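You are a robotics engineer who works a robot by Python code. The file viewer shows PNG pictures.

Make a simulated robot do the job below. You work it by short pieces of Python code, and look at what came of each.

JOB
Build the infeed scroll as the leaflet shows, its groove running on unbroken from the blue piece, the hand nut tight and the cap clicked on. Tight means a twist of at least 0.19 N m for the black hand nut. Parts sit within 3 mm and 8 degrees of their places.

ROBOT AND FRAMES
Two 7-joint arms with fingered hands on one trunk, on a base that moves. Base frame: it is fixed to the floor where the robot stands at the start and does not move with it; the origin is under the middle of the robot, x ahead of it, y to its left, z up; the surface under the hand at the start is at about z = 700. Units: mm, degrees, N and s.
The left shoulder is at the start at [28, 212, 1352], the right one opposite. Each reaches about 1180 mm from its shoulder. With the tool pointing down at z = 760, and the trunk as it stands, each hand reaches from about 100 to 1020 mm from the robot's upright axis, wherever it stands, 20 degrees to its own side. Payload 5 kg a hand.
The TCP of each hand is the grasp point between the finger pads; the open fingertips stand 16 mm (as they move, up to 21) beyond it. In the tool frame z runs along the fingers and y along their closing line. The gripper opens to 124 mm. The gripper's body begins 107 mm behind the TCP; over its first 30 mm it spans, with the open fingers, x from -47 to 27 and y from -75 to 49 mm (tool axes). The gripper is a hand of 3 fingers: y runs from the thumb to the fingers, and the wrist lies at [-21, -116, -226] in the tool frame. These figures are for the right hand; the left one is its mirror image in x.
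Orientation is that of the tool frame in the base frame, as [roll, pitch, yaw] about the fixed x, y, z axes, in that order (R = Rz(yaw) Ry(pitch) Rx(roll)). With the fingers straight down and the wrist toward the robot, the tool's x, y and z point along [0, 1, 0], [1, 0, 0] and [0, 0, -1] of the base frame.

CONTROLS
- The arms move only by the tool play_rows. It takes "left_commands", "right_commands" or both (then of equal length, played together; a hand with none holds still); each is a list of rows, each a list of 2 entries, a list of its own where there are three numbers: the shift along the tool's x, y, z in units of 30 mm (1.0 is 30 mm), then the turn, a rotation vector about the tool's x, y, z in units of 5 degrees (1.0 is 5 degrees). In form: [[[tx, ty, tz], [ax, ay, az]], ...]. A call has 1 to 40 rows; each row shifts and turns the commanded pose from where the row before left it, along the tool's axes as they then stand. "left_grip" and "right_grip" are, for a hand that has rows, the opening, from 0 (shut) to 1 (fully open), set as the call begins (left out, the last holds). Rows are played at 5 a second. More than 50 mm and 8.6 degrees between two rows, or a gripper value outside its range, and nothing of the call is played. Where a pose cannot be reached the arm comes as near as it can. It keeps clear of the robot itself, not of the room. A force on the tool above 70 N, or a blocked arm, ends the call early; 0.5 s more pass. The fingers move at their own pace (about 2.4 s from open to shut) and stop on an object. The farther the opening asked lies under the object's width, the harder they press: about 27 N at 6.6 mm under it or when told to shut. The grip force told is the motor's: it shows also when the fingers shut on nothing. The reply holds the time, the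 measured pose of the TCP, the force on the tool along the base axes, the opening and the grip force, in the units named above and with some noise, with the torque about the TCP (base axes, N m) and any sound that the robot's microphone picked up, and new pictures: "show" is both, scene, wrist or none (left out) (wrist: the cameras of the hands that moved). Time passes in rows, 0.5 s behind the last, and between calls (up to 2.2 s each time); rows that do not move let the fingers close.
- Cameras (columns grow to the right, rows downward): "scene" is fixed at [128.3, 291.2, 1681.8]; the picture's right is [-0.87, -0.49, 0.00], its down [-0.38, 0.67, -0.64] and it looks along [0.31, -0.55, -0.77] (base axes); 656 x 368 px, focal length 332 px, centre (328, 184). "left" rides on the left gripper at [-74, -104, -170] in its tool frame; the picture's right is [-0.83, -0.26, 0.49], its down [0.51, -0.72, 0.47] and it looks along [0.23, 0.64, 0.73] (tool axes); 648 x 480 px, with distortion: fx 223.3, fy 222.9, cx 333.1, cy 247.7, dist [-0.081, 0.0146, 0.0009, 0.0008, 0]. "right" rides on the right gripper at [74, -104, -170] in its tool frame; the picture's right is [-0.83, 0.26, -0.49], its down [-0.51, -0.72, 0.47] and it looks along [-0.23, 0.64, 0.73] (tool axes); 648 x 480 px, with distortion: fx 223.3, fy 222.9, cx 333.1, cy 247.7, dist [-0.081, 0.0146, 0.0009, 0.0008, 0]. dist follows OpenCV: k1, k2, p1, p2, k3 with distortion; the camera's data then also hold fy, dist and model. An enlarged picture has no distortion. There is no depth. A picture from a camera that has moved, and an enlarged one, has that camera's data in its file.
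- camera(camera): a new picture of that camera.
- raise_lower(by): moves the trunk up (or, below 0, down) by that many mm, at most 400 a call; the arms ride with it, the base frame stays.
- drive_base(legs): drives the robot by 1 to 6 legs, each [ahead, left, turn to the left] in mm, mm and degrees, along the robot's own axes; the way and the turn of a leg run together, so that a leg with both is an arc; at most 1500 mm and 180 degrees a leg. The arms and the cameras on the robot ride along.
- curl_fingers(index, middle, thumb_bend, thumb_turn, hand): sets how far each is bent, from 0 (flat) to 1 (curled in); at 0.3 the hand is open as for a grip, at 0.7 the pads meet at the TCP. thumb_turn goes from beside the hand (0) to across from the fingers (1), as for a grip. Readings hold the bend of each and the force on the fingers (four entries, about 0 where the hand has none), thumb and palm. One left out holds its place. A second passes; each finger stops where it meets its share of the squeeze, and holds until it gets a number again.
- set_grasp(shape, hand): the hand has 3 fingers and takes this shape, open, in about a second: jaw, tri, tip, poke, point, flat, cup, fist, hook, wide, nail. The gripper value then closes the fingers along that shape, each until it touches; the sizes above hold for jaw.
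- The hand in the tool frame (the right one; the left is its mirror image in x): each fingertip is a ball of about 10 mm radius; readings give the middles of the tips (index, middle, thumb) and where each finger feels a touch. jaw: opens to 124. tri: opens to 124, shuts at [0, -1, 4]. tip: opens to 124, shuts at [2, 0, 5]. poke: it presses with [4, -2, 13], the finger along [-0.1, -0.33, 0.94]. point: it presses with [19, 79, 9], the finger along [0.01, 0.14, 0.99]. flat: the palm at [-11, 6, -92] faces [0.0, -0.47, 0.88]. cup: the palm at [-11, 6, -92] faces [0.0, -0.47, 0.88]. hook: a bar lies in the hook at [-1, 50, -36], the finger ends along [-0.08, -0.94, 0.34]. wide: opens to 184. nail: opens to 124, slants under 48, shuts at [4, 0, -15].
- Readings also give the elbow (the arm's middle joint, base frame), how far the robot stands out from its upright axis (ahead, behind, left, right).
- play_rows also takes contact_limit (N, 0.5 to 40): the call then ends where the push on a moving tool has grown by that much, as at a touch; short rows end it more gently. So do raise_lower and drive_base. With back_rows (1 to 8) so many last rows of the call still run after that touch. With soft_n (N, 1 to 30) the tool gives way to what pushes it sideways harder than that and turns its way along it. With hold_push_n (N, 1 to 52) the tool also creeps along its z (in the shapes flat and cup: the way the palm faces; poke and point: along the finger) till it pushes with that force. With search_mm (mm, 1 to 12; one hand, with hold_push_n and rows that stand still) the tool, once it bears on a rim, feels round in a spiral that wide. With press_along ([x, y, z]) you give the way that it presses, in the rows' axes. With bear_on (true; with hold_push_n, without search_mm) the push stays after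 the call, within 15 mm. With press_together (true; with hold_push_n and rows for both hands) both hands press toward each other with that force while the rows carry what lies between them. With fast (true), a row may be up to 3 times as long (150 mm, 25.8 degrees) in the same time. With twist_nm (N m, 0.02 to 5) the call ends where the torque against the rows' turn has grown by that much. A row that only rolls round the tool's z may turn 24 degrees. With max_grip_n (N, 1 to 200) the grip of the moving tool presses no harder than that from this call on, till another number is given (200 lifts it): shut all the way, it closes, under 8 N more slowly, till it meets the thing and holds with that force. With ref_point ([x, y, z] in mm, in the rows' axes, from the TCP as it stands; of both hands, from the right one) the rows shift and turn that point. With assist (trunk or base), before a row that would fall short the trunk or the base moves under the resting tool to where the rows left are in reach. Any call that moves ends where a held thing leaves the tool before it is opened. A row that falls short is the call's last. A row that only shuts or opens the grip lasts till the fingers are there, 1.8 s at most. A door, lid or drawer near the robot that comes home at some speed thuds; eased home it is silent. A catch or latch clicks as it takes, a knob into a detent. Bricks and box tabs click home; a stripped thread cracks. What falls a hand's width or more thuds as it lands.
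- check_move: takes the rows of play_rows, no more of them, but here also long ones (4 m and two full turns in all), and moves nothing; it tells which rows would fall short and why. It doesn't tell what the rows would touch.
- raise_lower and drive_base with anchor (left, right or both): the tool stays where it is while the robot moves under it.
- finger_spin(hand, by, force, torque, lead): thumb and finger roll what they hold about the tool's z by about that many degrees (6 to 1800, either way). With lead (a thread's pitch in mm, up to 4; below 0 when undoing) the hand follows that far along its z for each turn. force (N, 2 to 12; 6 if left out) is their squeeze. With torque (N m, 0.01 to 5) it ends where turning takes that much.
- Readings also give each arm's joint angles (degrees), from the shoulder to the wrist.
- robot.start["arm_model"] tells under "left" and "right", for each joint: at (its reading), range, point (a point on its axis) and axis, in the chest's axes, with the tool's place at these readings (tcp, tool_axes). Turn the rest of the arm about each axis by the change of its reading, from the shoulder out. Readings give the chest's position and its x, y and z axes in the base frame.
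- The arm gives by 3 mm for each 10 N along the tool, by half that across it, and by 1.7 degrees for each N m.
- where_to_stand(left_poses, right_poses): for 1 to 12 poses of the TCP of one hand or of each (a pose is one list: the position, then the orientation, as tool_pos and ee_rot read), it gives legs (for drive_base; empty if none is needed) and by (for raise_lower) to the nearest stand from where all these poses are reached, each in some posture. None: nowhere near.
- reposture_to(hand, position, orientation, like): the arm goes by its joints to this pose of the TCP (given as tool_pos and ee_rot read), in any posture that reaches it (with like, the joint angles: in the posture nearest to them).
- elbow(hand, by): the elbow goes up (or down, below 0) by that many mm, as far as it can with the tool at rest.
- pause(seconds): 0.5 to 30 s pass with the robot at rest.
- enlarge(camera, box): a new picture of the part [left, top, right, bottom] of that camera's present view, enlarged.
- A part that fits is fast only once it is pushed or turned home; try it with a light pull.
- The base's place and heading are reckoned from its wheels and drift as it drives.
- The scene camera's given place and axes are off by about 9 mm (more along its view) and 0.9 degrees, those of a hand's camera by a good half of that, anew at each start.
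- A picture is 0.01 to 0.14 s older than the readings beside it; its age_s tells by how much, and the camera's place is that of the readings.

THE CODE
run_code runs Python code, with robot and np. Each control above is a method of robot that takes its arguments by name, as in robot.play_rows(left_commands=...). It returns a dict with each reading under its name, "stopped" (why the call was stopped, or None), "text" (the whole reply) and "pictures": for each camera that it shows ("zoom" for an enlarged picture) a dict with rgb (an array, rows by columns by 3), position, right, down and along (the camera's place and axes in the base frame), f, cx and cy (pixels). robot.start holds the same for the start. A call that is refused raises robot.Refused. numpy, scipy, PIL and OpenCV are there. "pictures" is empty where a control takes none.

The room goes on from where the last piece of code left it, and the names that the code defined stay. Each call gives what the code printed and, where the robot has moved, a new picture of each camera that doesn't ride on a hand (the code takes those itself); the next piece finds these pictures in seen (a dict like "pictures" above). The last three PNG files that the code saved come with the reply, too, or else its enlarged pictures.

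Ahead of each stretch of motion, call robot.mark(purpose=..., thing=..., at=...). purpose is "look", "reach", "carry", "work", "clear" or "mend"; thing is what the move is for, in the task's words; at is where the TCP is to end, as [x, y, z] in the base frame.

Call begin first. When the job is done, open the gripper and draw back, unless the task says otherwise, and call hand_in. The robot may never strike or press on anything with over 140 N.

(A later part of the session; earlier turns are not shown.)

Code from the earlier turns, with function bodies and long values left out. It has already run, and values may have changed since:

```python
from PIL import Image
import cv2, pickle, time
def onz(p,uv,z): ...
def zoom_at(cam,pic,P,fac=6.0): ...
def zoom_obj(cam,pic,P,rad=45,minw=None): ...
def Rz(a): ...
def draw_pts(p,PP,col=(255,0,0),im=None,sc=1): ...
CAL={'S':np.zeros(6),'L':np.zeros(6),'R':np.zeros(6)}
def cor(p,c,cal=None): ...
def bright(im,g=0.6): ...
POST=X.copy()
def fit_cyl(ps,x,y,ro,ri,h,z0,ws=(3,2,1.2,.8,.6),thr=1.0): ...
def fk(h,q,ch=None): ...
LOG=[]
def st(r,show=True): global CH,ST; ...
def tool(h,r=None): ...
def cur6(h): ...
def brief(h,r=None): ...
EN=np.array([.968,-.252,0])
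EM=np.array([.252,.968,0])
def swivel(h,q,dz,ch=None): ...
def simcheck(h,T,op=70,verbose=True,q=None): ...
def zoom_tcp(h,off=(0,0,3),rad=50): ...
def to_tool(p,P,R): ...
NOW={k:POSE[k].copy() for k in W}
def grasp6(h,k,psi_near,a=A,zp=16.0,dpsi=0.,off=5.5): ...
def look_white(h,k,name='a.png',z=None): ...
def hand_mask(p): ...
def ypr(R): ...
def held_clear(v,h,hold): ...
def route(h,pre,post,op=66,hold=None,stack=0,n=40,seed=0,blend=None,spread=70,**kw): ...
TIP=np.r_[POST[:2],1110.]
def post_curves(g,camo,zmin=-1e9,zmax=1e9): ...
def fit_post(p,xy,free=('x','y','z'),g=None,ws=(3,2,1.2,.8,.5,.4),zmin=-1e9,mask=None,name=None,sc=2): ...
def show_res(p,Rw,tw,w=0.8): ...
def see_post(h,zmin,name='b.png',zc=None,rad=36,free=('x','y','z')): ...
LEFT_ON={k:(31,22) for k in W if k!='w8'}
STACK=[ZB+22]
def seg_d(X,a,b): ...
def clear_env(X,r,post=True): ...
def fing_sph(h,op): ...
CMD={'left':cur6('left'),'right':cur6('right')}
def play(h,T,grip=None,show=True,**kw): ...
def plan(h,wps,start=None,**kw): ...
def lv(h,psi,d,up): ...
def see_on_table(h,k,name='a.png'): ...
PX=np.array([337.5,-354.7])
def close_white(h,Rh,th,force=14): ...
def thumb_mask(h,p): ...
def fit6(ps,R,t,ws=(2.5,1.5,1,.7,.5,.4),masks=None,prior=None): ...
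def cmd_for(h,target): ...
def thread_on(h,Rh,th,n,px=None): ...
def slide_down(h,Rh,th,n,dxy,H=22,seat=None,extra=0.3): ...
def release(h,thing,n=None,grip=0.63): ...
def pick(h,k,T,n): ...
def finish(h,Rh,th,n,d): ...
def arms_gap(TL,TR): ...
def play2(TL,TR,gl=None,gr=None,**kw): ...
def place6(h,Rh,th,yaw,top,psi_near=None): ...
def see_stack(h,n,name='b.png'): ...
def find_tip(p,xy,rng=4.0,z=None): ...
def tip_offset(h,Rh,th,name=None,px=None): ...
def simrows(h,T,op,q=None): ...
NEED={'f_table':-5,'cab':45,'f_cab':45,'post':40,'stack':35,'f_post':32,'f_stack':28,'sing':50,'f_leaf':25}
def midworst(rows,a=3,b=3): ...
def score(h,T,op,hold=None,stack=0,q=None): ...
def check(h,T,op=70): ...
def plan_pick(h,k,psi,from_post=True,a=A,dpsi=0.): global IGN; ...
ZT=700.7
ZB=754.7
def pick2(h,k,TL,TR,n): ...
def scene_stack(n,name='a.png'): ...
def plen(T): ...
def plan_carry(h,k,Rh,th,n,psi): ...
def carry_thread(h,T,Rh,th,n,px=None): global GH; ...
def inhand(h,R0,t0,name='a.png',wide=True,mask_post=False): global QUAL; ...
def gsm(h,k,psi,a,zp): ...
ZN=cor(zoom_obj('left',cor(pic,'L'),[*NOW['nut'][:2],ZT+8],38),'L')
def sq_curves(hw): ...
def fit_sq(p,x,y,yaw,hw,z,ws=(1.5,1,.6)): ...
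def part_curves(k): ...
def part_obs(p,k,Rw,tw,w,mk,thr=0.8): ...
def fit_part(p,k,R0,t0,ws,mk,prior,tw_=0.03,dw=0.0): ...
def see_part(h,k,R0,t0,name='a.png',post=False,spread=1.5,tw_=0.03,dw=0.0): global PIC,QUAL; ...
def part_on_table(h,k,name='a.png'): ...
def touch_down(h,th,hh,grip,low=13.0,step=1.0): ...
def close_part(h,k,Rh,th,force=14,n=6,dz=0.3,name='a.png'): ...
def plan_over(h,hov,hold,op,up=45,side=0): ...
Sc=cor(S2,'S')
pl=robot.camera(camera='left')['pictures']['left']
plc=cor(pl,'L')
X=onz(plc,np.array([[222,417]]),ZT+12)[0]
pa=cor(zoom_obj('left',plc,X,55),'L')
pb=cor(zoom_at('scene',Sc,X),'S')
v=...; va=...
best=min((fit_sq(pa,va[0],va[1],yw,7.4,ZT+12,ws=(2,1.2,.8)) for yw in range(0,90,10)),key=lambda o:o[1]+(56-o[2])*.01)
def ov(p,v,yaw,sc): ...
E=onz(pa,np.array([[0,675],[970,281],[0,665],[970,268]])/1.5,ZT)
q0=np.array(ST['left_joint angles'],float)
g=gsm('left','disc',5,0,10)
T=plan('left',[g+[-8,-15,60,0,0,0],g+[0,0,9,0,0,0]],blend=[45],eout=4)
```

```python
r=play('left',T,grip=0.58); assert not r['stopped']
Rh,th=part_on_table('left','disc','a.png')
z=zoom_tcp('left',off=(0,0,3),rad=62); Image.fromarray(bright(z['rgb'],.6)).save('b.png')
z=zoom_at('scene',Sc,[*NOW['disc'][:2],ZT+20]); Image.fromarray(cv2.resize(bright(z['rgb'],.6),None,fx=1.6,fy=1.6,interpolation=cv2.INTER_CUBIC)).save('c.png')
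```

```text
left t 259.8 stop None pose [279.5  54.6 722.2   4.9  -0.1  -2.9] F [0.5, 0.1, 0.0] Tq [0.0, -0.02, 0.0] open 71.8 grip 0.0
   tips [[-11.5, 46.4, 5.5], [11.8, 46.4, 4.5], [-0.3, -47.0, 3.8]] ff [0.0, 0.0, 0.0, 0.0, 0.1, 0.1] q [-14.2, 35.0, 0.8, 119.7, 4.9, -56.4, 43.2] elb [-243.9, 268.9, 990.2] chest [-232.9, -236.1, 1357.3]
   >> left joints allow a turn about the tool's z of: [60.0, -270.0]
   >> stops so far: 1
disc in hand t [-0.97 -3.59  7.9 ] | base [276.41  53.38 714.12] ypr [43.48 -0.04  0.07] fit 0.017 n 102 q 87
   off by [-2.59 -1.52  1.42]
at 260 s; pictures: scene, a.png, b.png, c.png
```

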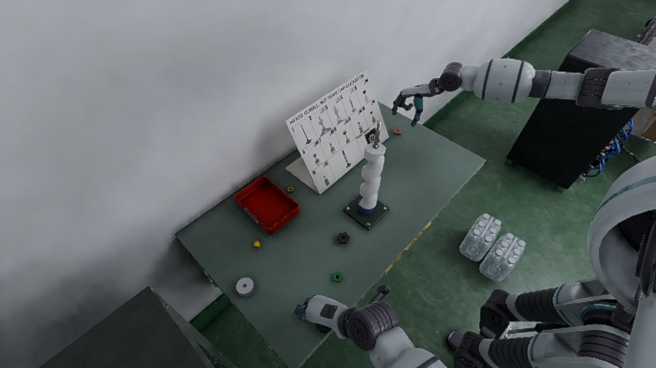

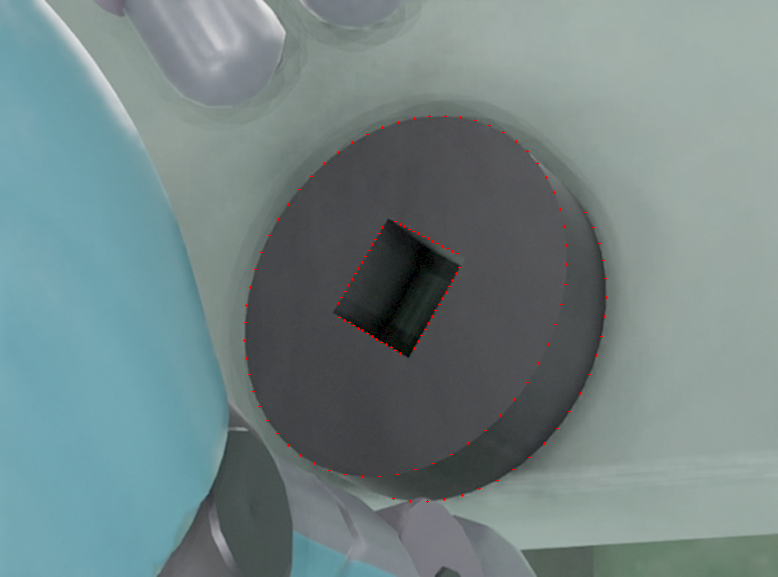

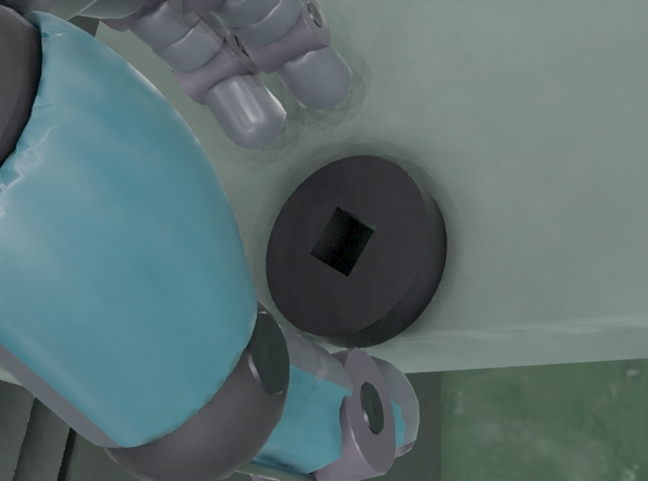

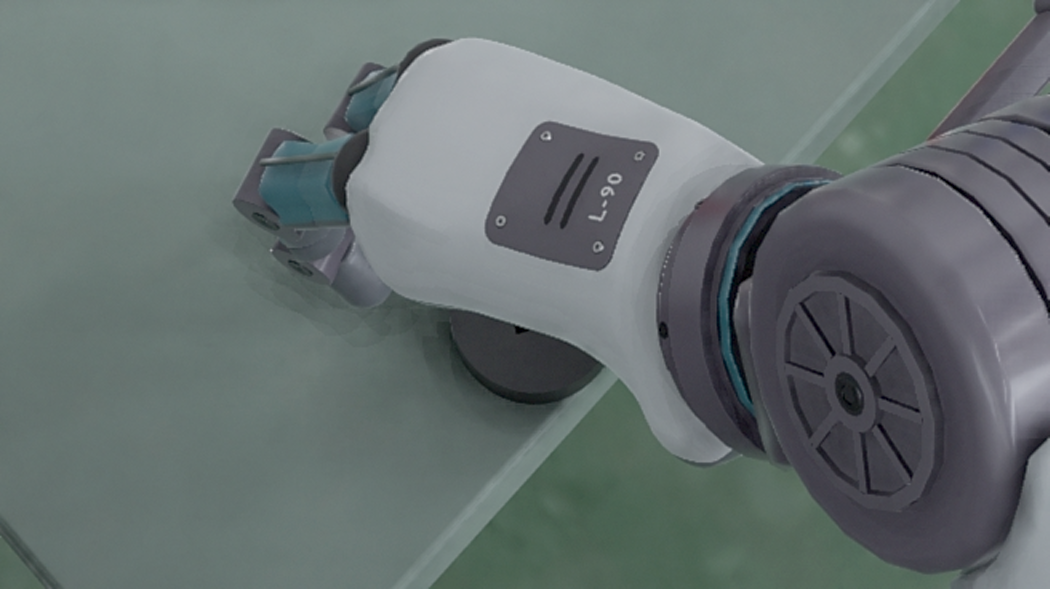

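```python
def touch_down(h,th,want,grip,fast,limit=2.5,step=1.2,nslow=7):
    P,R=tool(h); d=R@(th-want); print('offset',d); assert np.hypot(*d[:2])<8
    c=CMD[h]; zs=[-fast*0.55,-fast]+[-fast-step*i for i in range(1,nslow+1)]
    T=np.array([c]+[c+np.r_[d[:2]*min(1,(i+1)/1.8),z,0,0,0] for i,z in enumerate(zs)])
    return play(h,T,grip=grip,contact_limit=limit)
r=touch_down('left',th,np.array([0,0.,8]),0.48,5.5)
Rh,th=part_on_table('left','disc','a.png')
P,R=tool('left'); print('tips above the disc top',[(R@(np.array(t)-th))[2].round(1) for t in ST['left_fingertips']])
```

```text
offset [-3.49 -1.27 -0.09]
left t 261.9 stop stopped in row 8 (left hand): the force on the tool changed by as much as was asked; the commanded pose now lies on the row's line, as far along as the tool got pose [275.1  54.8 714.7   4.9  -0.2  -3.1] F [0.1, -0.8, 0.8] Tq [0.01, -0.02, 0.01] open 58.9 grip 0.0
   tips [[-12.3, 39.7, 5.1], [12.0, 39.4, 5.8], [0.1, -40.3, 3.7]] ff [0.2, 0.3, 0.0, 0.0, 0.1, 0.1] q [-14.3, 34.3, 0.5, 119.0, 3.9, -55.5, 43.2] elb [-245.1, 263.9, 984.8] chest [-233.0, -236.2, 1357.3]
   >> left_touch: [-, [18.3, 38.0, 16.1], -]
   >> left joints allow a turn about the tool's z of: [60.0, -70.0]
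   >> stops so far: 1
   >> stopped in row 8 (left hand): the force on the tool changed by as much as was asked; the commanded pose now lies on the row's line, as far along as the tool got
disc in hand t [-2.01  2.14  0.83] | base [277.45  52.98 713.98] ypr [43.64 -0.01 -0.05] fit 0.021 n 101 q 85
   off by [-1.55 -1.92  1.28]
tips above the disc top [np.float64(-2.3), np.float64(-2.9), np.float64(-5.2)]
at 262 s; pictures: scene, a.png
```

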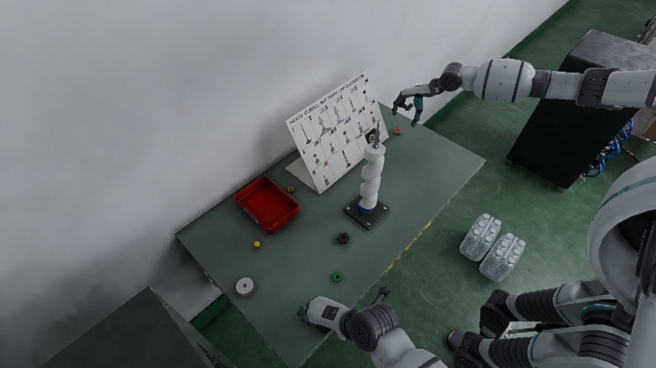

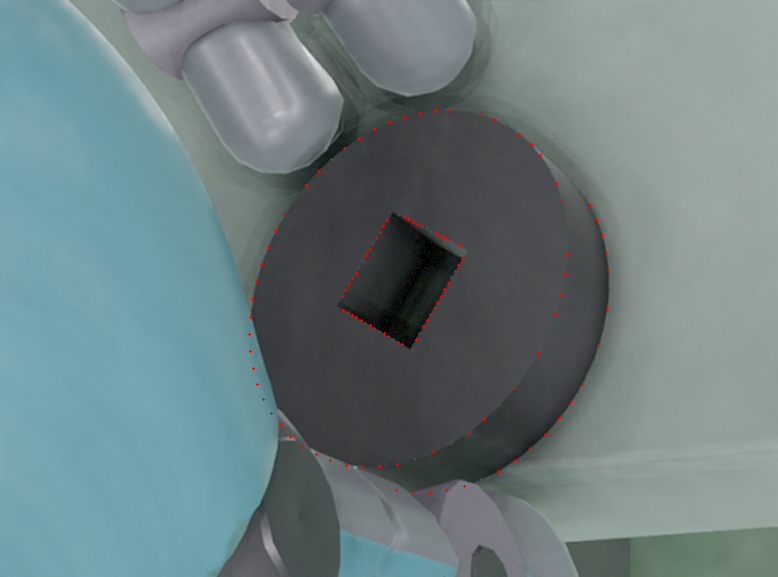

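```python
def close_part(h,k,Rh,th,want,force=14,n=7,dz=0.0,name='a.png',**kw):
    P,R=tool(h); d=R@(th-want); d[:2]*=0.6; d[2]=dz; c=CMD[h]; e=c+np.r_[d,0,0,0]
    r=play(h,np.array([c]+[e]*n),grip=0,max_grip_n=force,**kw)
    Rh,th=see_part(h,k,Rh,th-R.T@d,name); grip_report(h,Rh,th); return Rh,th
def grip_report(h,Rh,th):
    up=Rh[:,2]; tc=ST.get(h+'_touch'); print('  tips over top face',[round(float((np.array(t)-th)@up),1) for t in ST[h+'_fingertips']],'touch',tc)
Rh,th=close_part('left','disc',Rh,th,np.array([0,1.5,1]))
```

```text
left t 263.4 stop None pose [276.   52.6 714.3   4.8  -0.1  -3.1] F [0.0, 0.1, 1.6] Tq [0.01, -0.08, 0.01] open 40.8 grip 13.8
   tips [[-12.1, 29.9, 5.0], [12.0, 29.9, 4.8], [1.2, -32.2, 3.1]] ff [8.1, 6.0, 0.0, 0.1, 12.7, 0.0] q [-14.2, 34.2, 0.4, 119.1, 3.9, -55.5, 43.2] elb [-245.0, 262.6, 984.0] chest [-233.1, -236.2, 1357.3]
   >> left_mean force: [0.06, 0.14, 1.45]
   >> left_touch: [[-11.5, 24.7, 6.2], [8.6, 23.5, 4.0], [-0.1, -23.4, 3.9]]
   >> right_mean force: [0.07, -0.24, 0.08]
   >> left joints allow a turn about the tool's z of: [60.0, -70.0]
   >> stops so far: 1
disc in hand t [0.59 2.24 0.17] | base [278.19  53.38 714.26] ypr [42.37  0.48  0.4 ] fit 0.029 n 99 q 71
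  tips over top face [-3.0, -2.8, -5.2] touch [[-11.5, 24.7, 6.2], [8.6, 23.5, 4.0], [-0.1, -23.4, 3.9]]
at 263 s; pictures: scene, a.png
```

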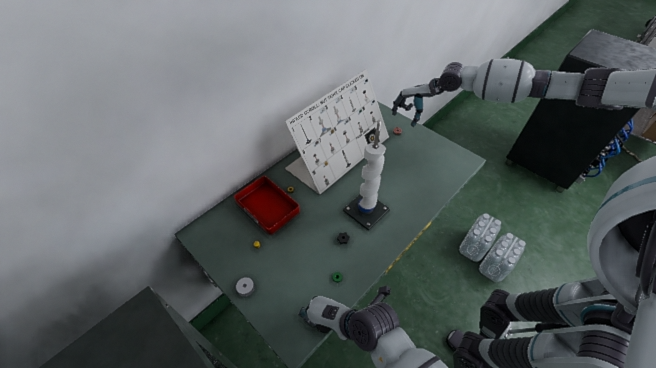

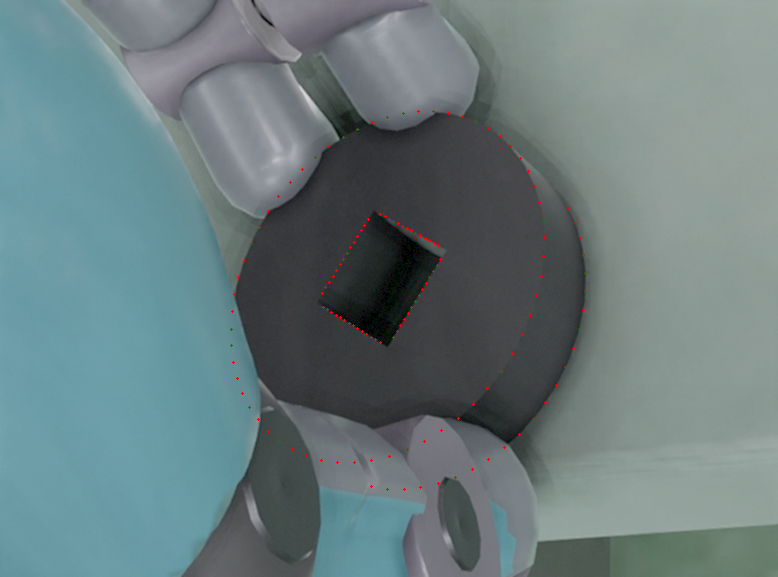

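```python
LEFT_ON.pop('disc',None); IGN=set()
c=CMD['left']; robot.mark(purpose='carry',thing='black disc',at=[338.,-355.,1031.])
T=plan('left',[c+[2,0,14,0,0,0],c+[36,-32,28,-4,0,0]],blend=10,vmax=16,ein=2,eout=2); print(len(T))
r=play('left',T); assert not r['stopped']
R1,t1=see_part('left','disc',Rh,th,'a.png'); grip_report('left',R1,t1); print(ST['time_s'])
r=st(robot.pause(seconds=1.5)); brief('left')
R2,t2=see_part('left','disc',R1,t1,'b.png'); grip_report('left',R2,t2)
```

```text
7
left t 264.9 stop None pose [312.4  21.2 740.5   1.2  -0.   -2.8] F [1.0, 0.3, -0.2] Tq [0.02, 0.01, -0.03] open 41.3 grip 14.0
   tips [[-12.1, 29.9, 5.0], [12.0, 29.9, 4.8], [1.2, -32.2, 3.1]] ff [7.1, 6.0, 0.1, 0.0, 13.0, 0.0] q [-7.5, 35.8, -2.8, 119.2, 7.4, -59.8, 40.2] elb [-195.7, 262.8, 978.4] chest [-233.0, -236.2, 1357.3]
   >> left_touch: [[-9.8, 23.4, 4.0], [8.7, 21.8, 4.4], [-0.1, -23.7, 4.0]]
   >> left joints allow a turn about the tool's z of: [240.0, -160.0]
   >> stops so far: 1
disc in hand t [-1.24  0.88  0.8 ] | base [313.35  19.98 739.74] ypr [38.8   0.79 -0.76] fit 0.029 n 93 q 67
  tips over top face [-2.9, -2.2, -4.0] touch [[-9.8, 23.4, 4.0], [8.7, 21.8, 4.4], [-0.1, -23.7, 4.0]]
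264.9
left t 266.4 stop None pose [312.2  21.4 740.9   0.9  -0.   -2.8] F [0.1, -0.1, -0.9] Tq [-0.02, 0.01, -0.01] open 41.3 grip 13.8
   tips [[-12.1, 29.9, 5.0], [12.0, 29.9, 4.8], [1.2, -32.2, 3.1]] ff [7.1, 6.0, 0.1, 0.0, 13.0, 0.1] q [-7.6, 36.1, -2.8, 119.2, 7.8, -59.5, 40.0] elb [-195.6, 262.4, 974.9] chest [-233.0, -236.1, 1357.3]
   >> left_mean force: [-0.03, 0.03, -0.24]
   >> left_touch: [[-9.8, 23.1, 4.2], [8.7, 22.9, 4.1], [0.4, -23.9, 3.5]]
   >> right_mean force: [-0.05, -0.09, -0.07]
   >> stops so far: 1
disc in hand t [-0.63  1.   -1.21] | base [313.15  20.78 742.15] ypr [38.26  0.72 -0.78] fit 0.031 n 97 q 66
  tips over top face [-4.9, -4.3, -5.9] touch [[-9.8, 23.1, 4.2], [8.7, 22.9, 4.1], [0.4, -23.9, 3.5]]
at 266 s; pictures: scene, a.png, b.png
```

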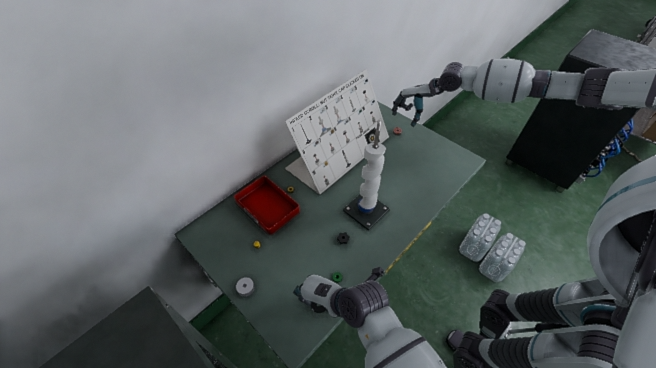

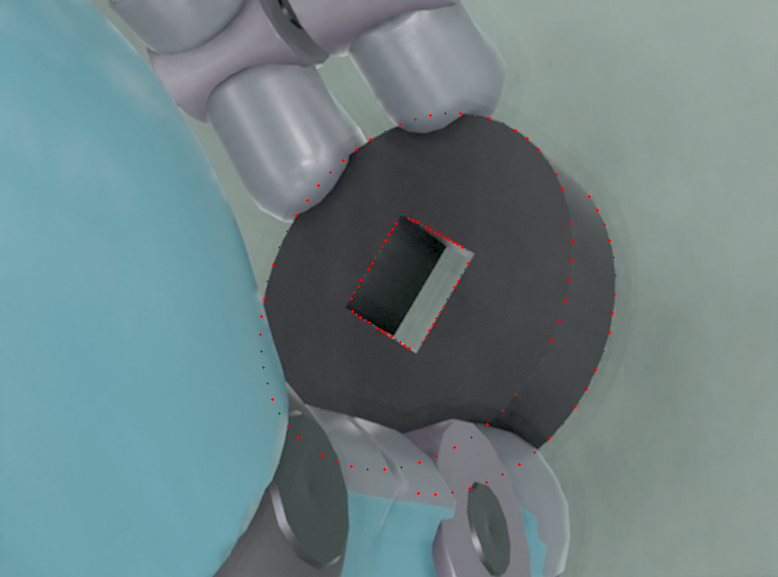

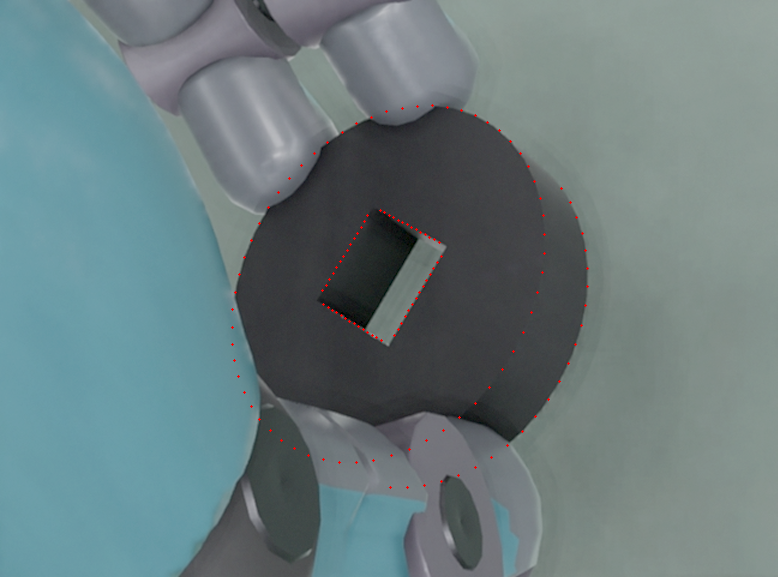

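```python
P,R=tool('left'); print(P, PIC['position'])
for i in range(3):
    r_=robot.camera(camera='left'); pic=r_['pictures']['left']; pt=to_tool(pic,P,R); print(pic['position'],pt['position'],pt['along'],[k for k in r_ if 'tool' in k or 'pos' in k], pic.get('age_s'))
print(ST['pictures'].keys())
```

```text
[312.2  21.4 740.9] [ -77.54 -104.21 -170.31]
[200.3 -54.6 907.8] [ -74.23 -104.79 -172.22] [0.23 0.64 0.73] [] 0.034
[200.3 -54.6 907.8] [ -74.23 -104.79 -172.22] [0.23 0.64 0.73] [] 0.034
[200.3 -54.6 907.8] [ -74.23 -104.79 -172.22] [0.23 0.64 0.73] [] 0.034
dict_keys([])
at 266 s; pictures: none, as the robot has not moved
```

```python
def logat(t): return [l for l in LOG if abs(l['time_s']-t)<0.06][-1]
for nm,p,t in (('pl',cor(pl,'L'),253.1),('ZN',ZN,224.8),('now',cor(pic,'L'),266.4)):
    P_,R_=tool('left',logat(t)); q_=to_tool(p,P_,R_); print(nm,q_['position'],q_['along'].round(4))
print(CAL)
RAW=[]
def raw_ref(h):
    z=robot.enlarge(camera=h,box=[270,230,378,310] if h=='left' else [270,230,378,310])['pictures']['zoom']; RAW.append(z['rgb'].copy()); return z
z=robot.enlarge(camera='left',box=[180,150,340,290])['pictures']['zoom']; RAW.append(z['rgb'].copy())
a=cv2.cvtColor(pl['rgb'],cv2.COLOR_RGB2GRAY).astype(np.float32); b=cv2.cvtColor(pic['rgb'],cv2.COLOR_RGB2GRAY).astype(np.float32)
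for nm,(x0,y0,x1,y1) in dict(palm=(120,170,270,260),wrist=(0,230,110,440)).items():
    W_=np.eye(2,3,dtype=np.float32); cc,W_=cv2.findTransformECC(a[y0:y1,x0:x1],b[y0:y1,x0:x1],W_,cv2.MOTION_TRANSLATION); print(nm,cc,W_[:,2])
```

```text
pl [ -76.9  -102.44 -170.2 ] [0.24 0.64 0.73]
ZN [ -76.25 -102.76 -170.83] [0.23 0.64 0.73]
now [ -77.54 -104.21 -170.31] [0.23 0.64 0.73]
{'S': array([-2.21,  5.1 , -1.82, -0.39,  0.21,  0.68]), 'L': array([ 3.54, -1.2 ,  1.01,  0.1 , -0.26, -0.3 ]), 'R': array([ 3.21, -3.87, -0.35, -0.49, -0.39, -0.15])}
palm 0.778590281269035 [-0.82  0.03]
wrist 0.9575814848516974 [0.4  1.21]
at 266 s; pictures: 617_zoom.png
```

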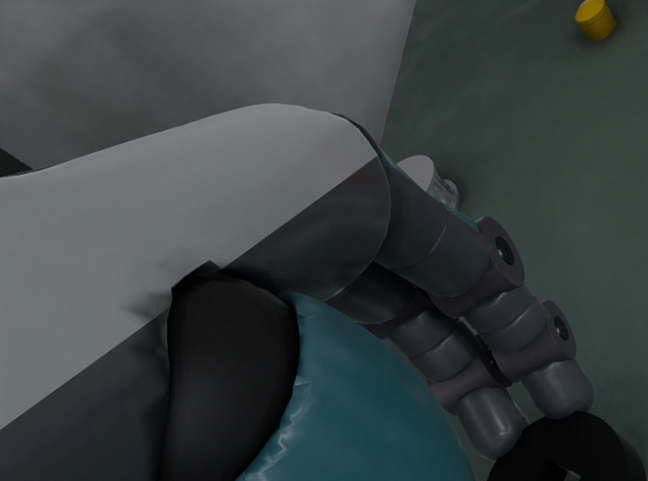

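```python
Rh,th=R2,(t1+t2)/2
hov=place6('left',Rh,th,-14.8,np.r_[338.5,-355.5,TIP[2]+12+11],-52); print(hov)
c=CMD['left']; cands=[]
for mx,my,mz in ((330,-130,900),(345,-150,930),(360,-170,900),(345,-190,900),(370,-190,950),(330,-170,960)):
    for fr in (0.4,0.7):
        m=c+(hov-c)*fr; m[:3]=mx,my,mz
        T=plan('left',[m,hov+[0,52,16,0,0,0],hov],blend=[400,40]); cands.append((score('left',T,45,(th,25,12))+plen(T)/60,len(cands),T))
cands.sort(key=lambda x:x[:2]); T=cands[0][2]; print(cands[0][:2]); check('left',T,45); print('held',min(held_clear(v,'left',(th,25,12))['held'] for v in T[:-2])); print(T.round())
```

```text
[ 338.67 -354.19 1134.07  -52.17   -1.06   -2.91]
(np.float64(29.662643027455452), 8)
rows 16 ikerr 0 q [  54.   22.  -30.  126.   43. -102.   17.] elb [ 185.   49. 1033.] {'f_post': (19, 14), 'f_table': (23, 0), 'f_stack': (63, 11), 'lim4': (66, 9), 'lim6': (62, 14)}
  mid-way {'f_post': 29}
every row is in reach
held 18.26928036401432
[[ 312.   21.  742.    1.   -0.   -3.]
 [ 314.   14.  749.    0.   -0.   -3.]
 [ 320.   -8.  771.   -2.   -0.   -3.]
 [ 328.  -38.  801.   -5.   -0.   -3.]
 [ 335.  -67.  831.   -8.   -0.   -3.]
 [ 342.  -96.  861.  -12.   -0.   -3.]
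 [ 348. -124.  892.  -15.   -0.   -3.]
 [ 352. -152.  923.  -19.   -0.   -3.]
 [ 356. -179.  956.  -23.   -1.   -3.]
 [ 358. -206.  989.  -27.   -1.   -3.]
 [ 357. -230. 1024.  -32.   -1.   -3.]
 [ 353. -252. 1060.  -38.   -1.   -3.]
 [ 347. -272. 1097.  -44.   -1.   -3.]
 [ 341. -294. 1132.  -49.   -1.   -3.]
 [ 339. -327. 1141.  -52.   -1.   -3.]
 [ 339. -347. 1136.  -52.   -1.   -3.]
 [ 339. -354. 1134.  -52.   -1.   -3.]]
at 266 s; pictures: scene
```

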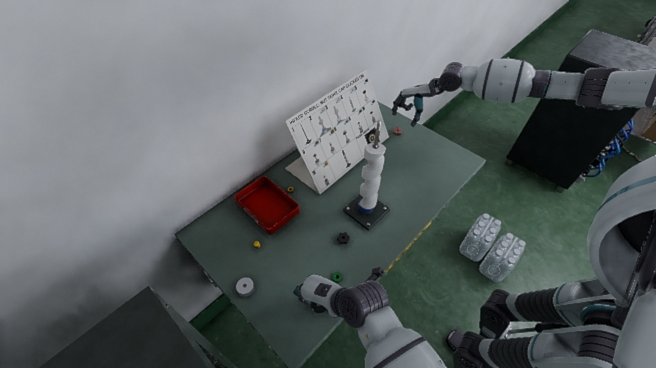

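```python
r=play('left',T); assert not r['stopped']
Rh,th=see_part('left','disc',Rh,th,'a.png')
u=see_stack('left',12,'b.png')
z=zoom_at('scene',Sc,[*POST[:2],1110]); Image.fromarray(cv2.resize(bright(z['rgb'],.7),None,fx=1.6,fy=1.6,interpolation=cv2.INTER_CUBIC)).save('c.png')
```

```text
left t 270.1 stop None pose [ 340.6 -354.5 1134.7  -52.1   -0.7   -3. ] F [0.8, -0.3, -0.7] Tq [0.01, -0.01, 0.0] open 40.2 grip 14.3
   tips [[-12.1, 29.9, 5.0], [12.8, 29.2, 3.2], [-0.7, -32.1, 3.8]] ff [6.0, 6.7, 0.0, 0.1, 13.0, 0.0] q [55.7, 24.6, -31.9, 125.6, 44.9, -99.7, 18.9] elb [193.4, 67.2, 1043.5] chest [-233.1, -235.7, 1357.5]
   >> left_touch: [[-10.8, 23.2, 4.8], [10.3, 22.7, 4.7], [-0.1, -23.4, 3.7]]
   >> left joints allow a turn about the tool's z of: [210.0, -120.0]
   >> stops so far: 1
disc in hand t [-0.84 -0.85  1.22] | base [ 339.47 -354.39 1133.42] ypr [-13.53  -0.66   0.57] fit 0.030 n 102 q 80
stack top seen at (array([ 337.46, -356.03, 1200.18]), 0.029492630530269504, 119)
at 270 s; pictures: scene, a.png, b.png, c.png
```

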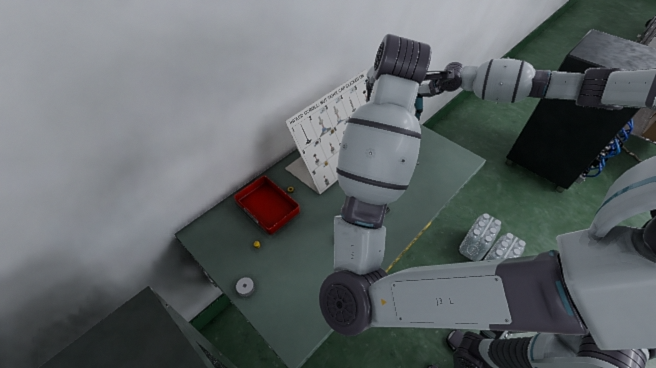

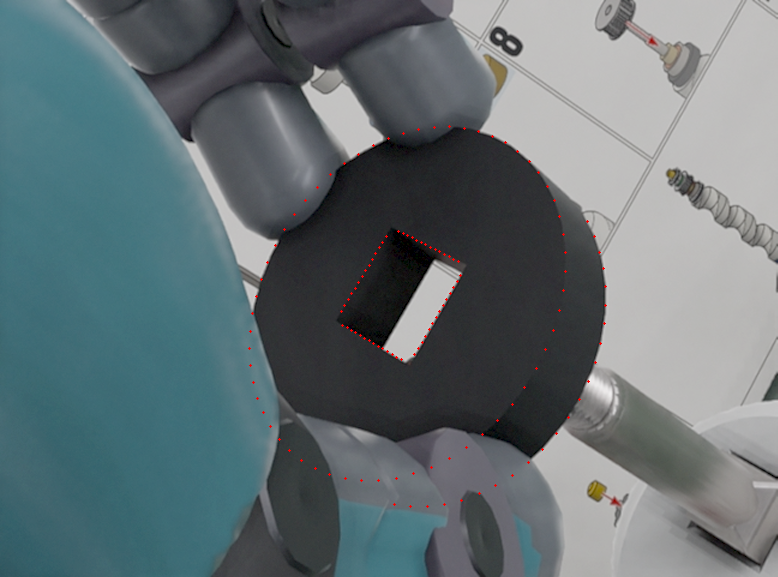

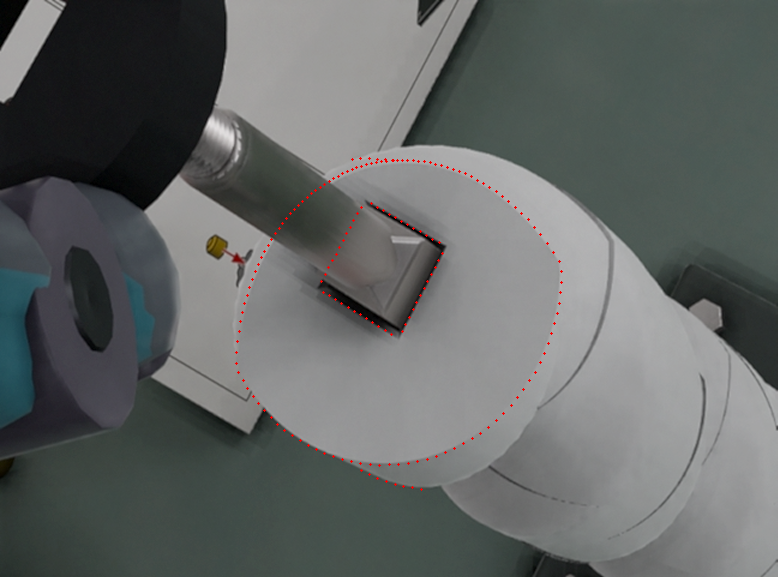

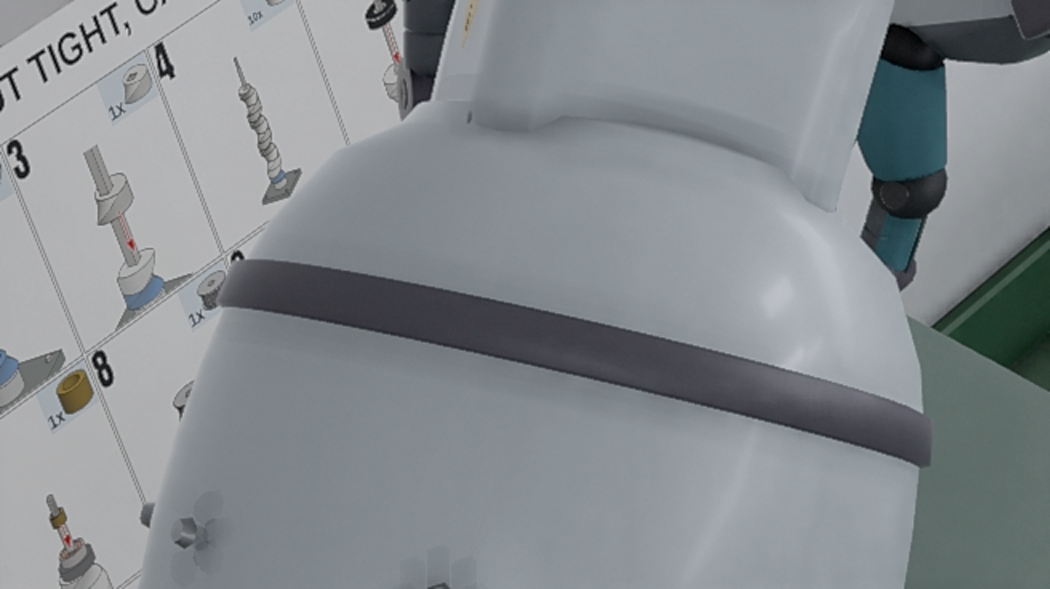

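```python
def thread_part(h,k,Rh,th,yaw,px,hh,depth,vmax=6,limit=4,gap=4):
    a=cmd_for(h,place6(h,Rh,th,yaw,np.r_[px,TIP[2]+hh+gap])); print('correction',a-CMD[h]); assert np.linalg.norm((a-CMD[h])[:2])<7
    T=plan(h,[a,a+[0,0,-depth,0,0,0]],blend=1,vmax=vmax,wmax=2,ein=1,eout=1)
    r=play(h,T,contact_limit=limit); return r,T
r,T=thread_part('left','disc',Rh,th,-14.8,np.array([337.8,-356.0]),12,30)
assert not r['stopped']
Rh,th=see_part('left','disc',Rh,th,'a.png',post=True)
d,p=tip_offset('left',Rh,th,'b.png')
```

```text
correction [-1.65 -1.62 -6.14 -1.27  0.85  0.16]
left t 272.1 stop None pose [ 339.5 -354.  1098.9  -53.4    0.1   -2.9] F [1.4, 0.2, -0.1] Tq [-0.03, 0.0, -0.03] open 40.6 grip 13.9
   tips [[-12.3, 29.1, 5.0], [12.8, 29.2, 3.2], [-0.1, -31.5, 3.4]] ff [6.1, 6.9, 0.0, 0.0, 13.1, 0.0] q [52.1, 25.6, -32.5, 124.9, 44.1, -95.7, 16.8] elb [172.2, 78.5, 1024.5] chest [-233.1, -236.1, 1357.5]
   >> left_touch: [[-9.9, 22.2, 5.0], [11.0, 23.0, 4.2], [1.0, -24.4, 4.2]]
   >> left joints allow a turn about the tool's z of: [210.0, -40.0]
   >> stops so far: 1
disc in hand t [-0.36  0.42  2.14] | base [ 339.53 -354.64 1096.78] ypr [-16.37   0.36   0.58] fit 0.038 n 69 q 48
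post [ 337.69 -355.16] score 177 post - hole [-1.84 -0.52]
at 272 s; pictures: scene, a.png, b.png
```

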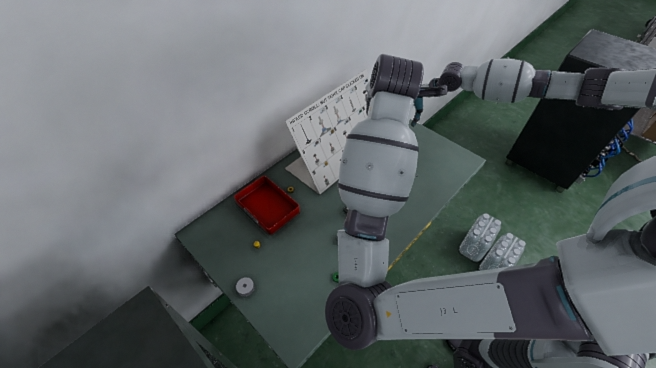

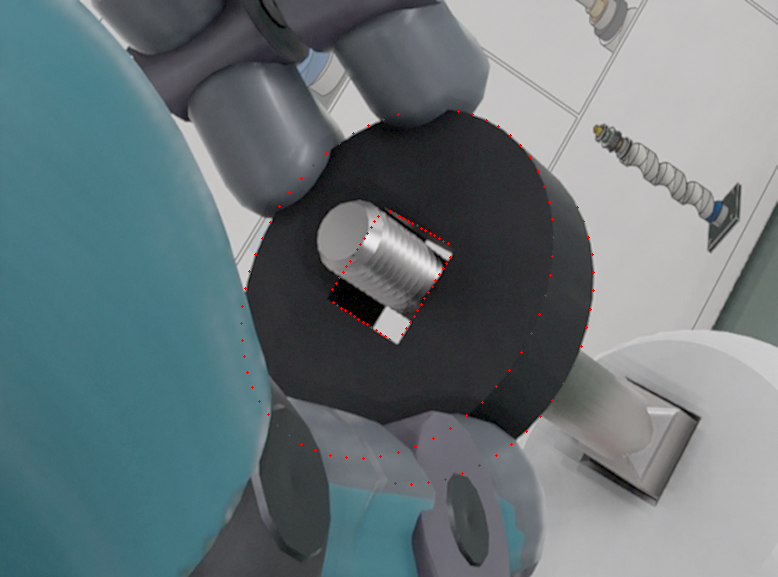

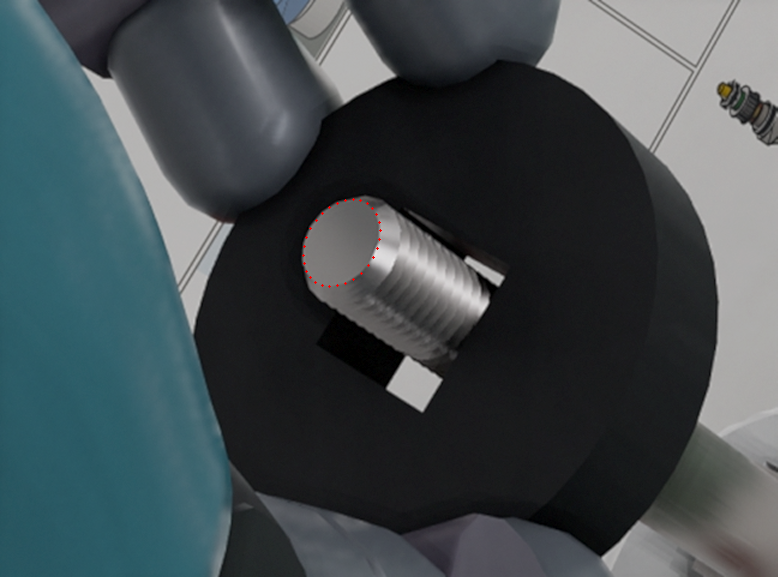

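```python
def slide_part(h,Rh,th,dxy,seat_top,extra=1.0,limit=4,v=5.0,dyaw=0):
    P,R=tool(h); top=(R@th+P)[2]; D=top-seat_top+extra; zs=[0.]
    while zs[-1]<D-0.01: zs.append(min(D,zs[-1]+min(v,max(1.5,0.45*(D-zs[-1])))))
    c=CMD[h]; T=np.array([c+np.r_[np.array(dxy)*min(1,i/1.5),-z,dyaw*min(1,i/3),0,0] for i,z in enumerate(zs)]); print('rows',len(T)-1,'way %.1f'%D)
    return play(h,T,contact_limit=limit)
r=slide_part('left',Rh,th,0.75*d,ZB+264+12,extra=0.0,dyaw=0.5)
Rh,th=see_part('left','disc',Rh,th,'a.png',post=True)
```

```text
rows 16 way 66.1
left t 275.5 stop None pose [ 336.9 -355.9 1032.9  -52.9    0.1   -2.8] F [-0.3, -0.1, -0.3] Tq [-0.02, -0.01, 0.01] open 41.6 grip 14.1
   tips [[-11.7, 29.4, 4.9], [12.0, 28.6, 3.9], [-1.2, -32.4, 3.0]] ff [7.2, 8.2, 0.0, 0.0, 13.1, 0.0] q [46.1, 27.0, -34.7, 123.9, 39.5, -89.1, 15.1] elb [141.1, 94.7, 1002.6] chest [-233.0, -236.1, 1357.5]
   >> left_touch: [[-9.6, 23.7, 4.0], [8.6, 23.2, 3.4], [-0.5, -25.0, 4.5]]
   >> left joints allow a turn about the tool's z of: [210.0, -50.0]
   >> stops so far: 1
disc in hand t [1.45 1.08 2.08] | base [ 338.76 -355.97 1030.88] ypr [-14.89  -0.39   0.23] fit 0.027 n 75 q 58
at 276 s; pictures: scene, a.png
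```

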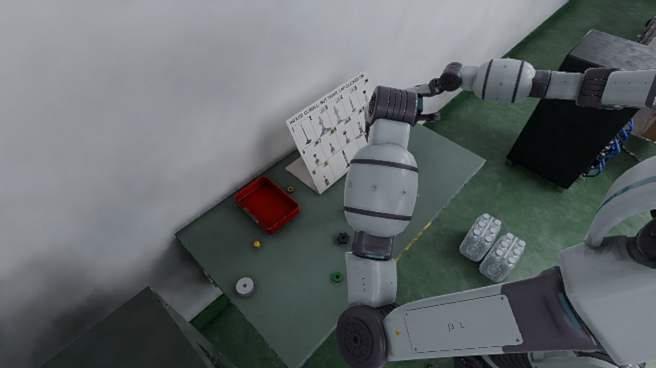

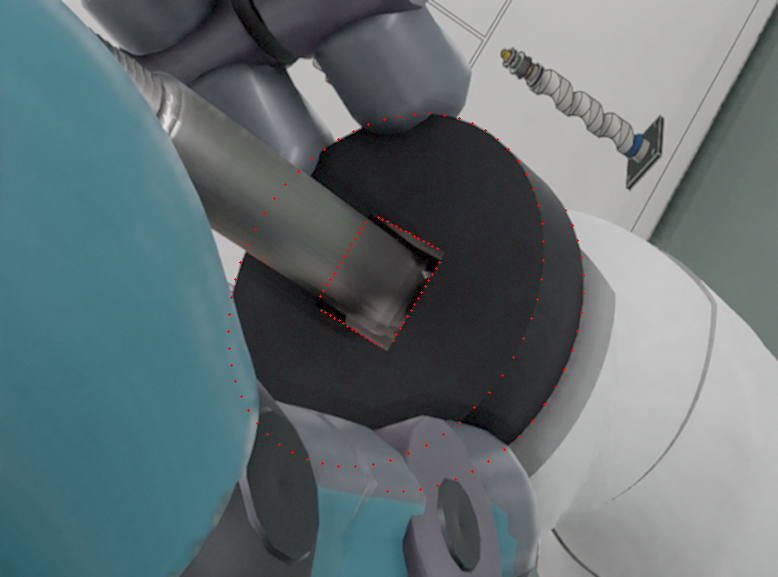

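```python
release('left','black disc',None,grip=0.6); STACK[0]=ZB+264+12
IGN={'brass'}; c=CMD['left']; gbr=gsm('left','brass',-14,8,10)
T=route('left',[c+lv('left',c[3],70,32)],[gbr+[-12,12,75,0,0,0]],op=100,blend=[30,400],n=40); check('left',T,100); print(T[::2].round())
Rh,th=see_part('left','disc',Rh,th,'a.png',post=True)
```

```text
opened 72.0 [0.0, 0.0, 0.0, 0.0, 0.1, 0.0] 277.1
route cost 13.4 [-13.69  10.04   3.86   0.35]
rows 12 ikerr 0 q [ 46.  18. -27.  75.  22. -61.  24.] elb [133.  24. 980.] {'post': (43, 6), 'stack': (44, 8), 'f_post': (-6, 0), 'f_leaf': (32, 8), 'f_stack': (20, 0), 'f_tray': (41, 12)}
  mid-way {'post': 43, 'stack': 44, 'f_leaf': 32}
every row is in reach
[[ 337. -356. 1033.  -53.    0.   -3.]
 [ 369. -332. 1051.  -53.    0.   -3.]
 [ 429. -305. 1012.  -48.    1.   -2.]
 [ 482. -295.  941.  -39.    3.   -2.]
 [ 537. -291.  872.  -29.    5.   -1.]
 [ 590. -288.  810.  -18.    7.   -0.]
 [ 609. -288.  788.  -14.    8.    0.]]
disc in hand t [1.78 1.24 3.93] | base [ 339.08 -355.97 1029.23] ypr [-16.15  -0.02   0.04] fit 0.030 n 76 q 56
at 277 s; pictures: scene, a.png
```

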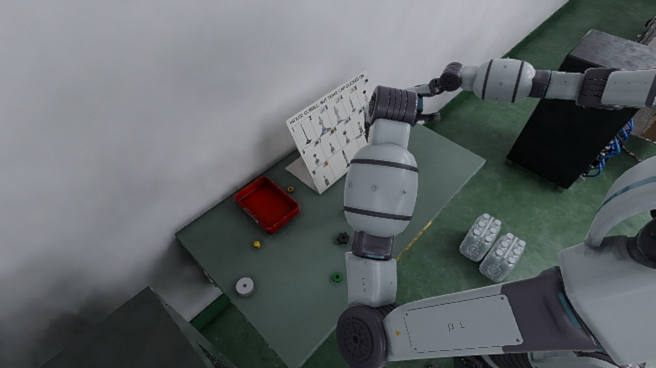

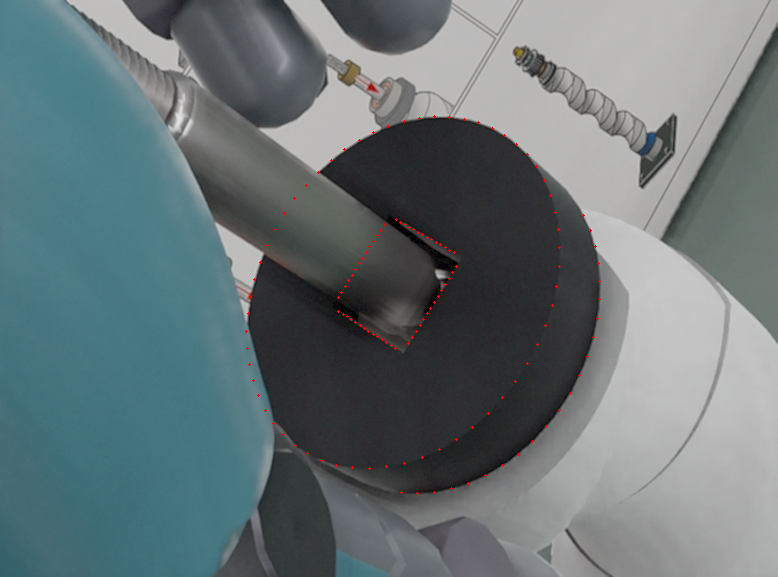

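```python
NEED0=dict(NEED); NEED.update(post=60,stack=60,f_leaf=40)
T=route('left',[c+lv('left',c[3],75,35)],[gbr+[-12,14,75,0,0,0]],op=80,blend=[30,400],n=50); check('left',T,80); NEED.clear(); NEED.update(NEED0)
robot.mark(purpose='reach',thing='brass spacer',at=gbr[:3].tolist())
r=play('left',T); assert not r['stopped']
p=cor(zoom_at('scene',Sc,[*POST[:2],1040]),'S'); v,e=fit_cyl([p],*POST[:2],25,0,12,ZB+264); print(v,e)
Image.fromarray(cv2.resize(bright(p['rgb'],.6),None,fx=1.6,fy=1.6,interpolation=cv2.INTER_CUBIC)).save('a.png')
```

```text
route cost 14.5 [ 28.76  34.4  -47.34   0.35]
rows 13 ikerr 0 q [ 45.  17. -26.  75.  22. -61.  23.] elb [132.  23. 979.] {'post': (65, 6), 'stack': (61, 8), 'f_post': (-6, 0), 'f_leaf': (44, 9), 'f_stack': (10, 0), 'f_tray': (40, 13)}
  mid-way {'f_leaf': 44}
every row is in reach
left t 280.1 stop None pose [ 609.6 -286.6  788.3  -14.     7.9    0.3] F [-0.2, 0.1, 0.2] Tq [-0.03, 0.01, 0.0] open 72.2 grip 0.0
   tips [[-12.1, 46.2, 4.4], [11.4, 46.3, 3.5], [0.0, -48.3, 4.5]] ff [0.0, 0.0, 0.0, 0.0, 0.0, 0.0] q [45.6, 17.4, -26.7, 74.8, 21.5, -61.0, 23.7] elb [133.7, 21.1, 979.4] chest [-233.1, -236.1, 1357.5]
   >> left joints allow a turn about the tool's z of: [90.0, -120.0]
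   >> stops so far: 1
[ 337.55 -355.56   24.94    0.     11.74] 0.060519709910287094
at 280 s; pictures: scene, a.png
```

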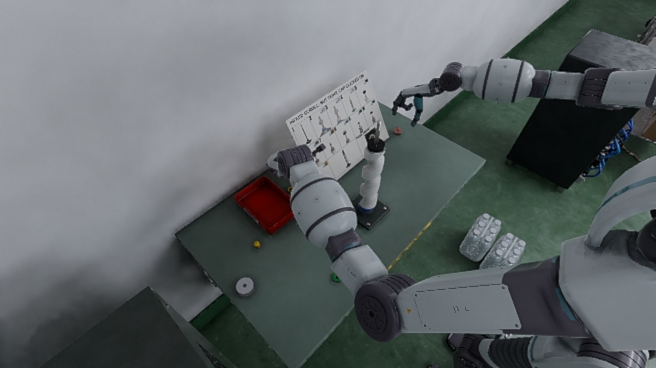

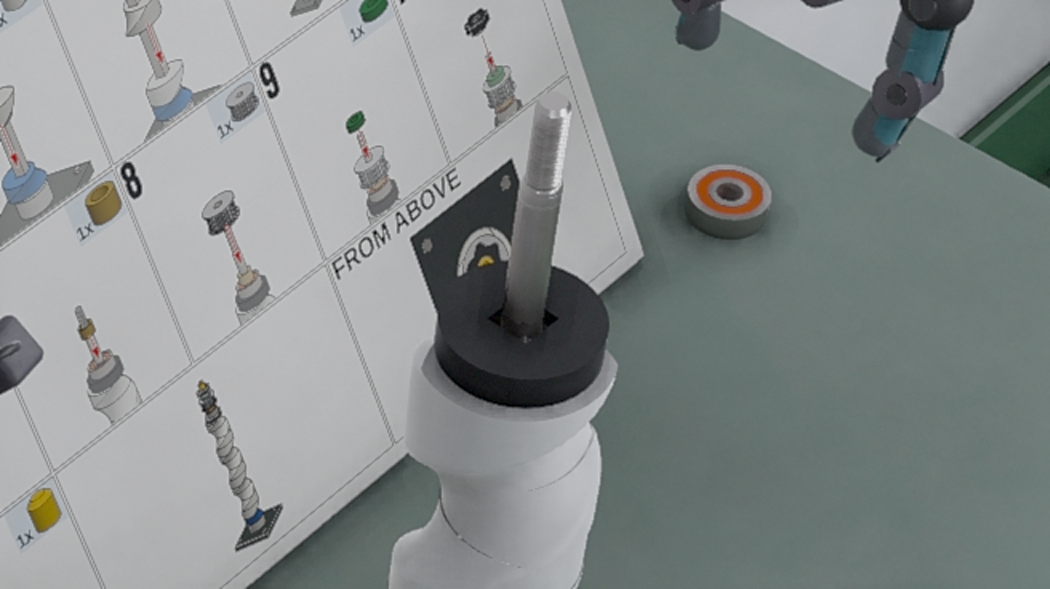

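```python
robot.mark(purpose='reach',thing='bearing',at=[391.5,-794.,713.])
r=st(robot.set_grasp(shape='nail',hand='right')); brief('right'); print(r['text'][:600])
CMD['right']=CMD['right']+0.5*(cur6('right')-CMD['right'])
Rh,th=part_on_table('right','bearing','a.png')
PR,RR=tool('right'); z=zoom_at('scene',Sc,PR+RR@[0,0,-10]); Image.fromarray(cv2.resize(bright(z['rgb'],.7),None,fx=1.6,fy=1.6,interpolation=cv2.INTER_CUBIC)).save('b.png')
```

```text
right t 281.0 stop None pose [ 382.1 -816.5  768.7  -18.    15.2    0.3] F [0.0, 1.1, -0.2] Tq [0.02, -0.02, 0.06] open 124.0 grip 0.1
   tips [[1.4, 71.3, 3.5], [-13.2, -3.7, -57.1], [0.7, -72.5, 1.9]] ff [0.0, 0.0, 0.0, 0.0, 0.0, 0.1] q [41.8, 51.4, -41.1, 79.2, 57.9, -39.5, 24.3] elb [-180.0, -836.6, 1086.3] chest [-233.1, -236.1, 1357.5]
   >> stops so far: 1
time_s: 281.0
left_tool_pos: [609.3, -286.7, 788.1]
left_ee_rot: [-180.0, 7.8, 76.0]
left_force: [-0.5, -0.1, -0.6]
left_torque: [0.01, 0.0, 0.01]
left_opening: 72.2
left_grip_force: 0.0
left_shape: tri
left_bend: [0.46, 0.46, 0.47, 1.0]
left_finger forces: [0.0, 0.0, 0.0, 0.0, 0.0, 0.0]
left_fingertips: [[-12.1, 46.2, 4.4], [11.4, 46.3, 3.5], [0.0, -48.3, 4.5]]
left_joint angles: [45.5, 17.4, -26.7, 74.9, 21.3, -60.9, 23.7]
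left_elbow: [133.6, 23.8, 975.6]
right_tool_pos: [382.1, -816.5, 768.7]
right_ee_rot: [-179.7, -15.2, 72.0]
right_force: [0.0, 1.1, -0.2]
right_torque: [0.02, -0.02, 0.06]
bearing in hand t [ 8.28  3.61 59.91] | base [ 392.56 -794.98  713.03] ypr [0.01 0.08 0.19] fit 0.070 n 138 q 63
   off by [ 1.06 -0.98  0.33]
at 281 s; pictures: scene, a.png, b.png
```

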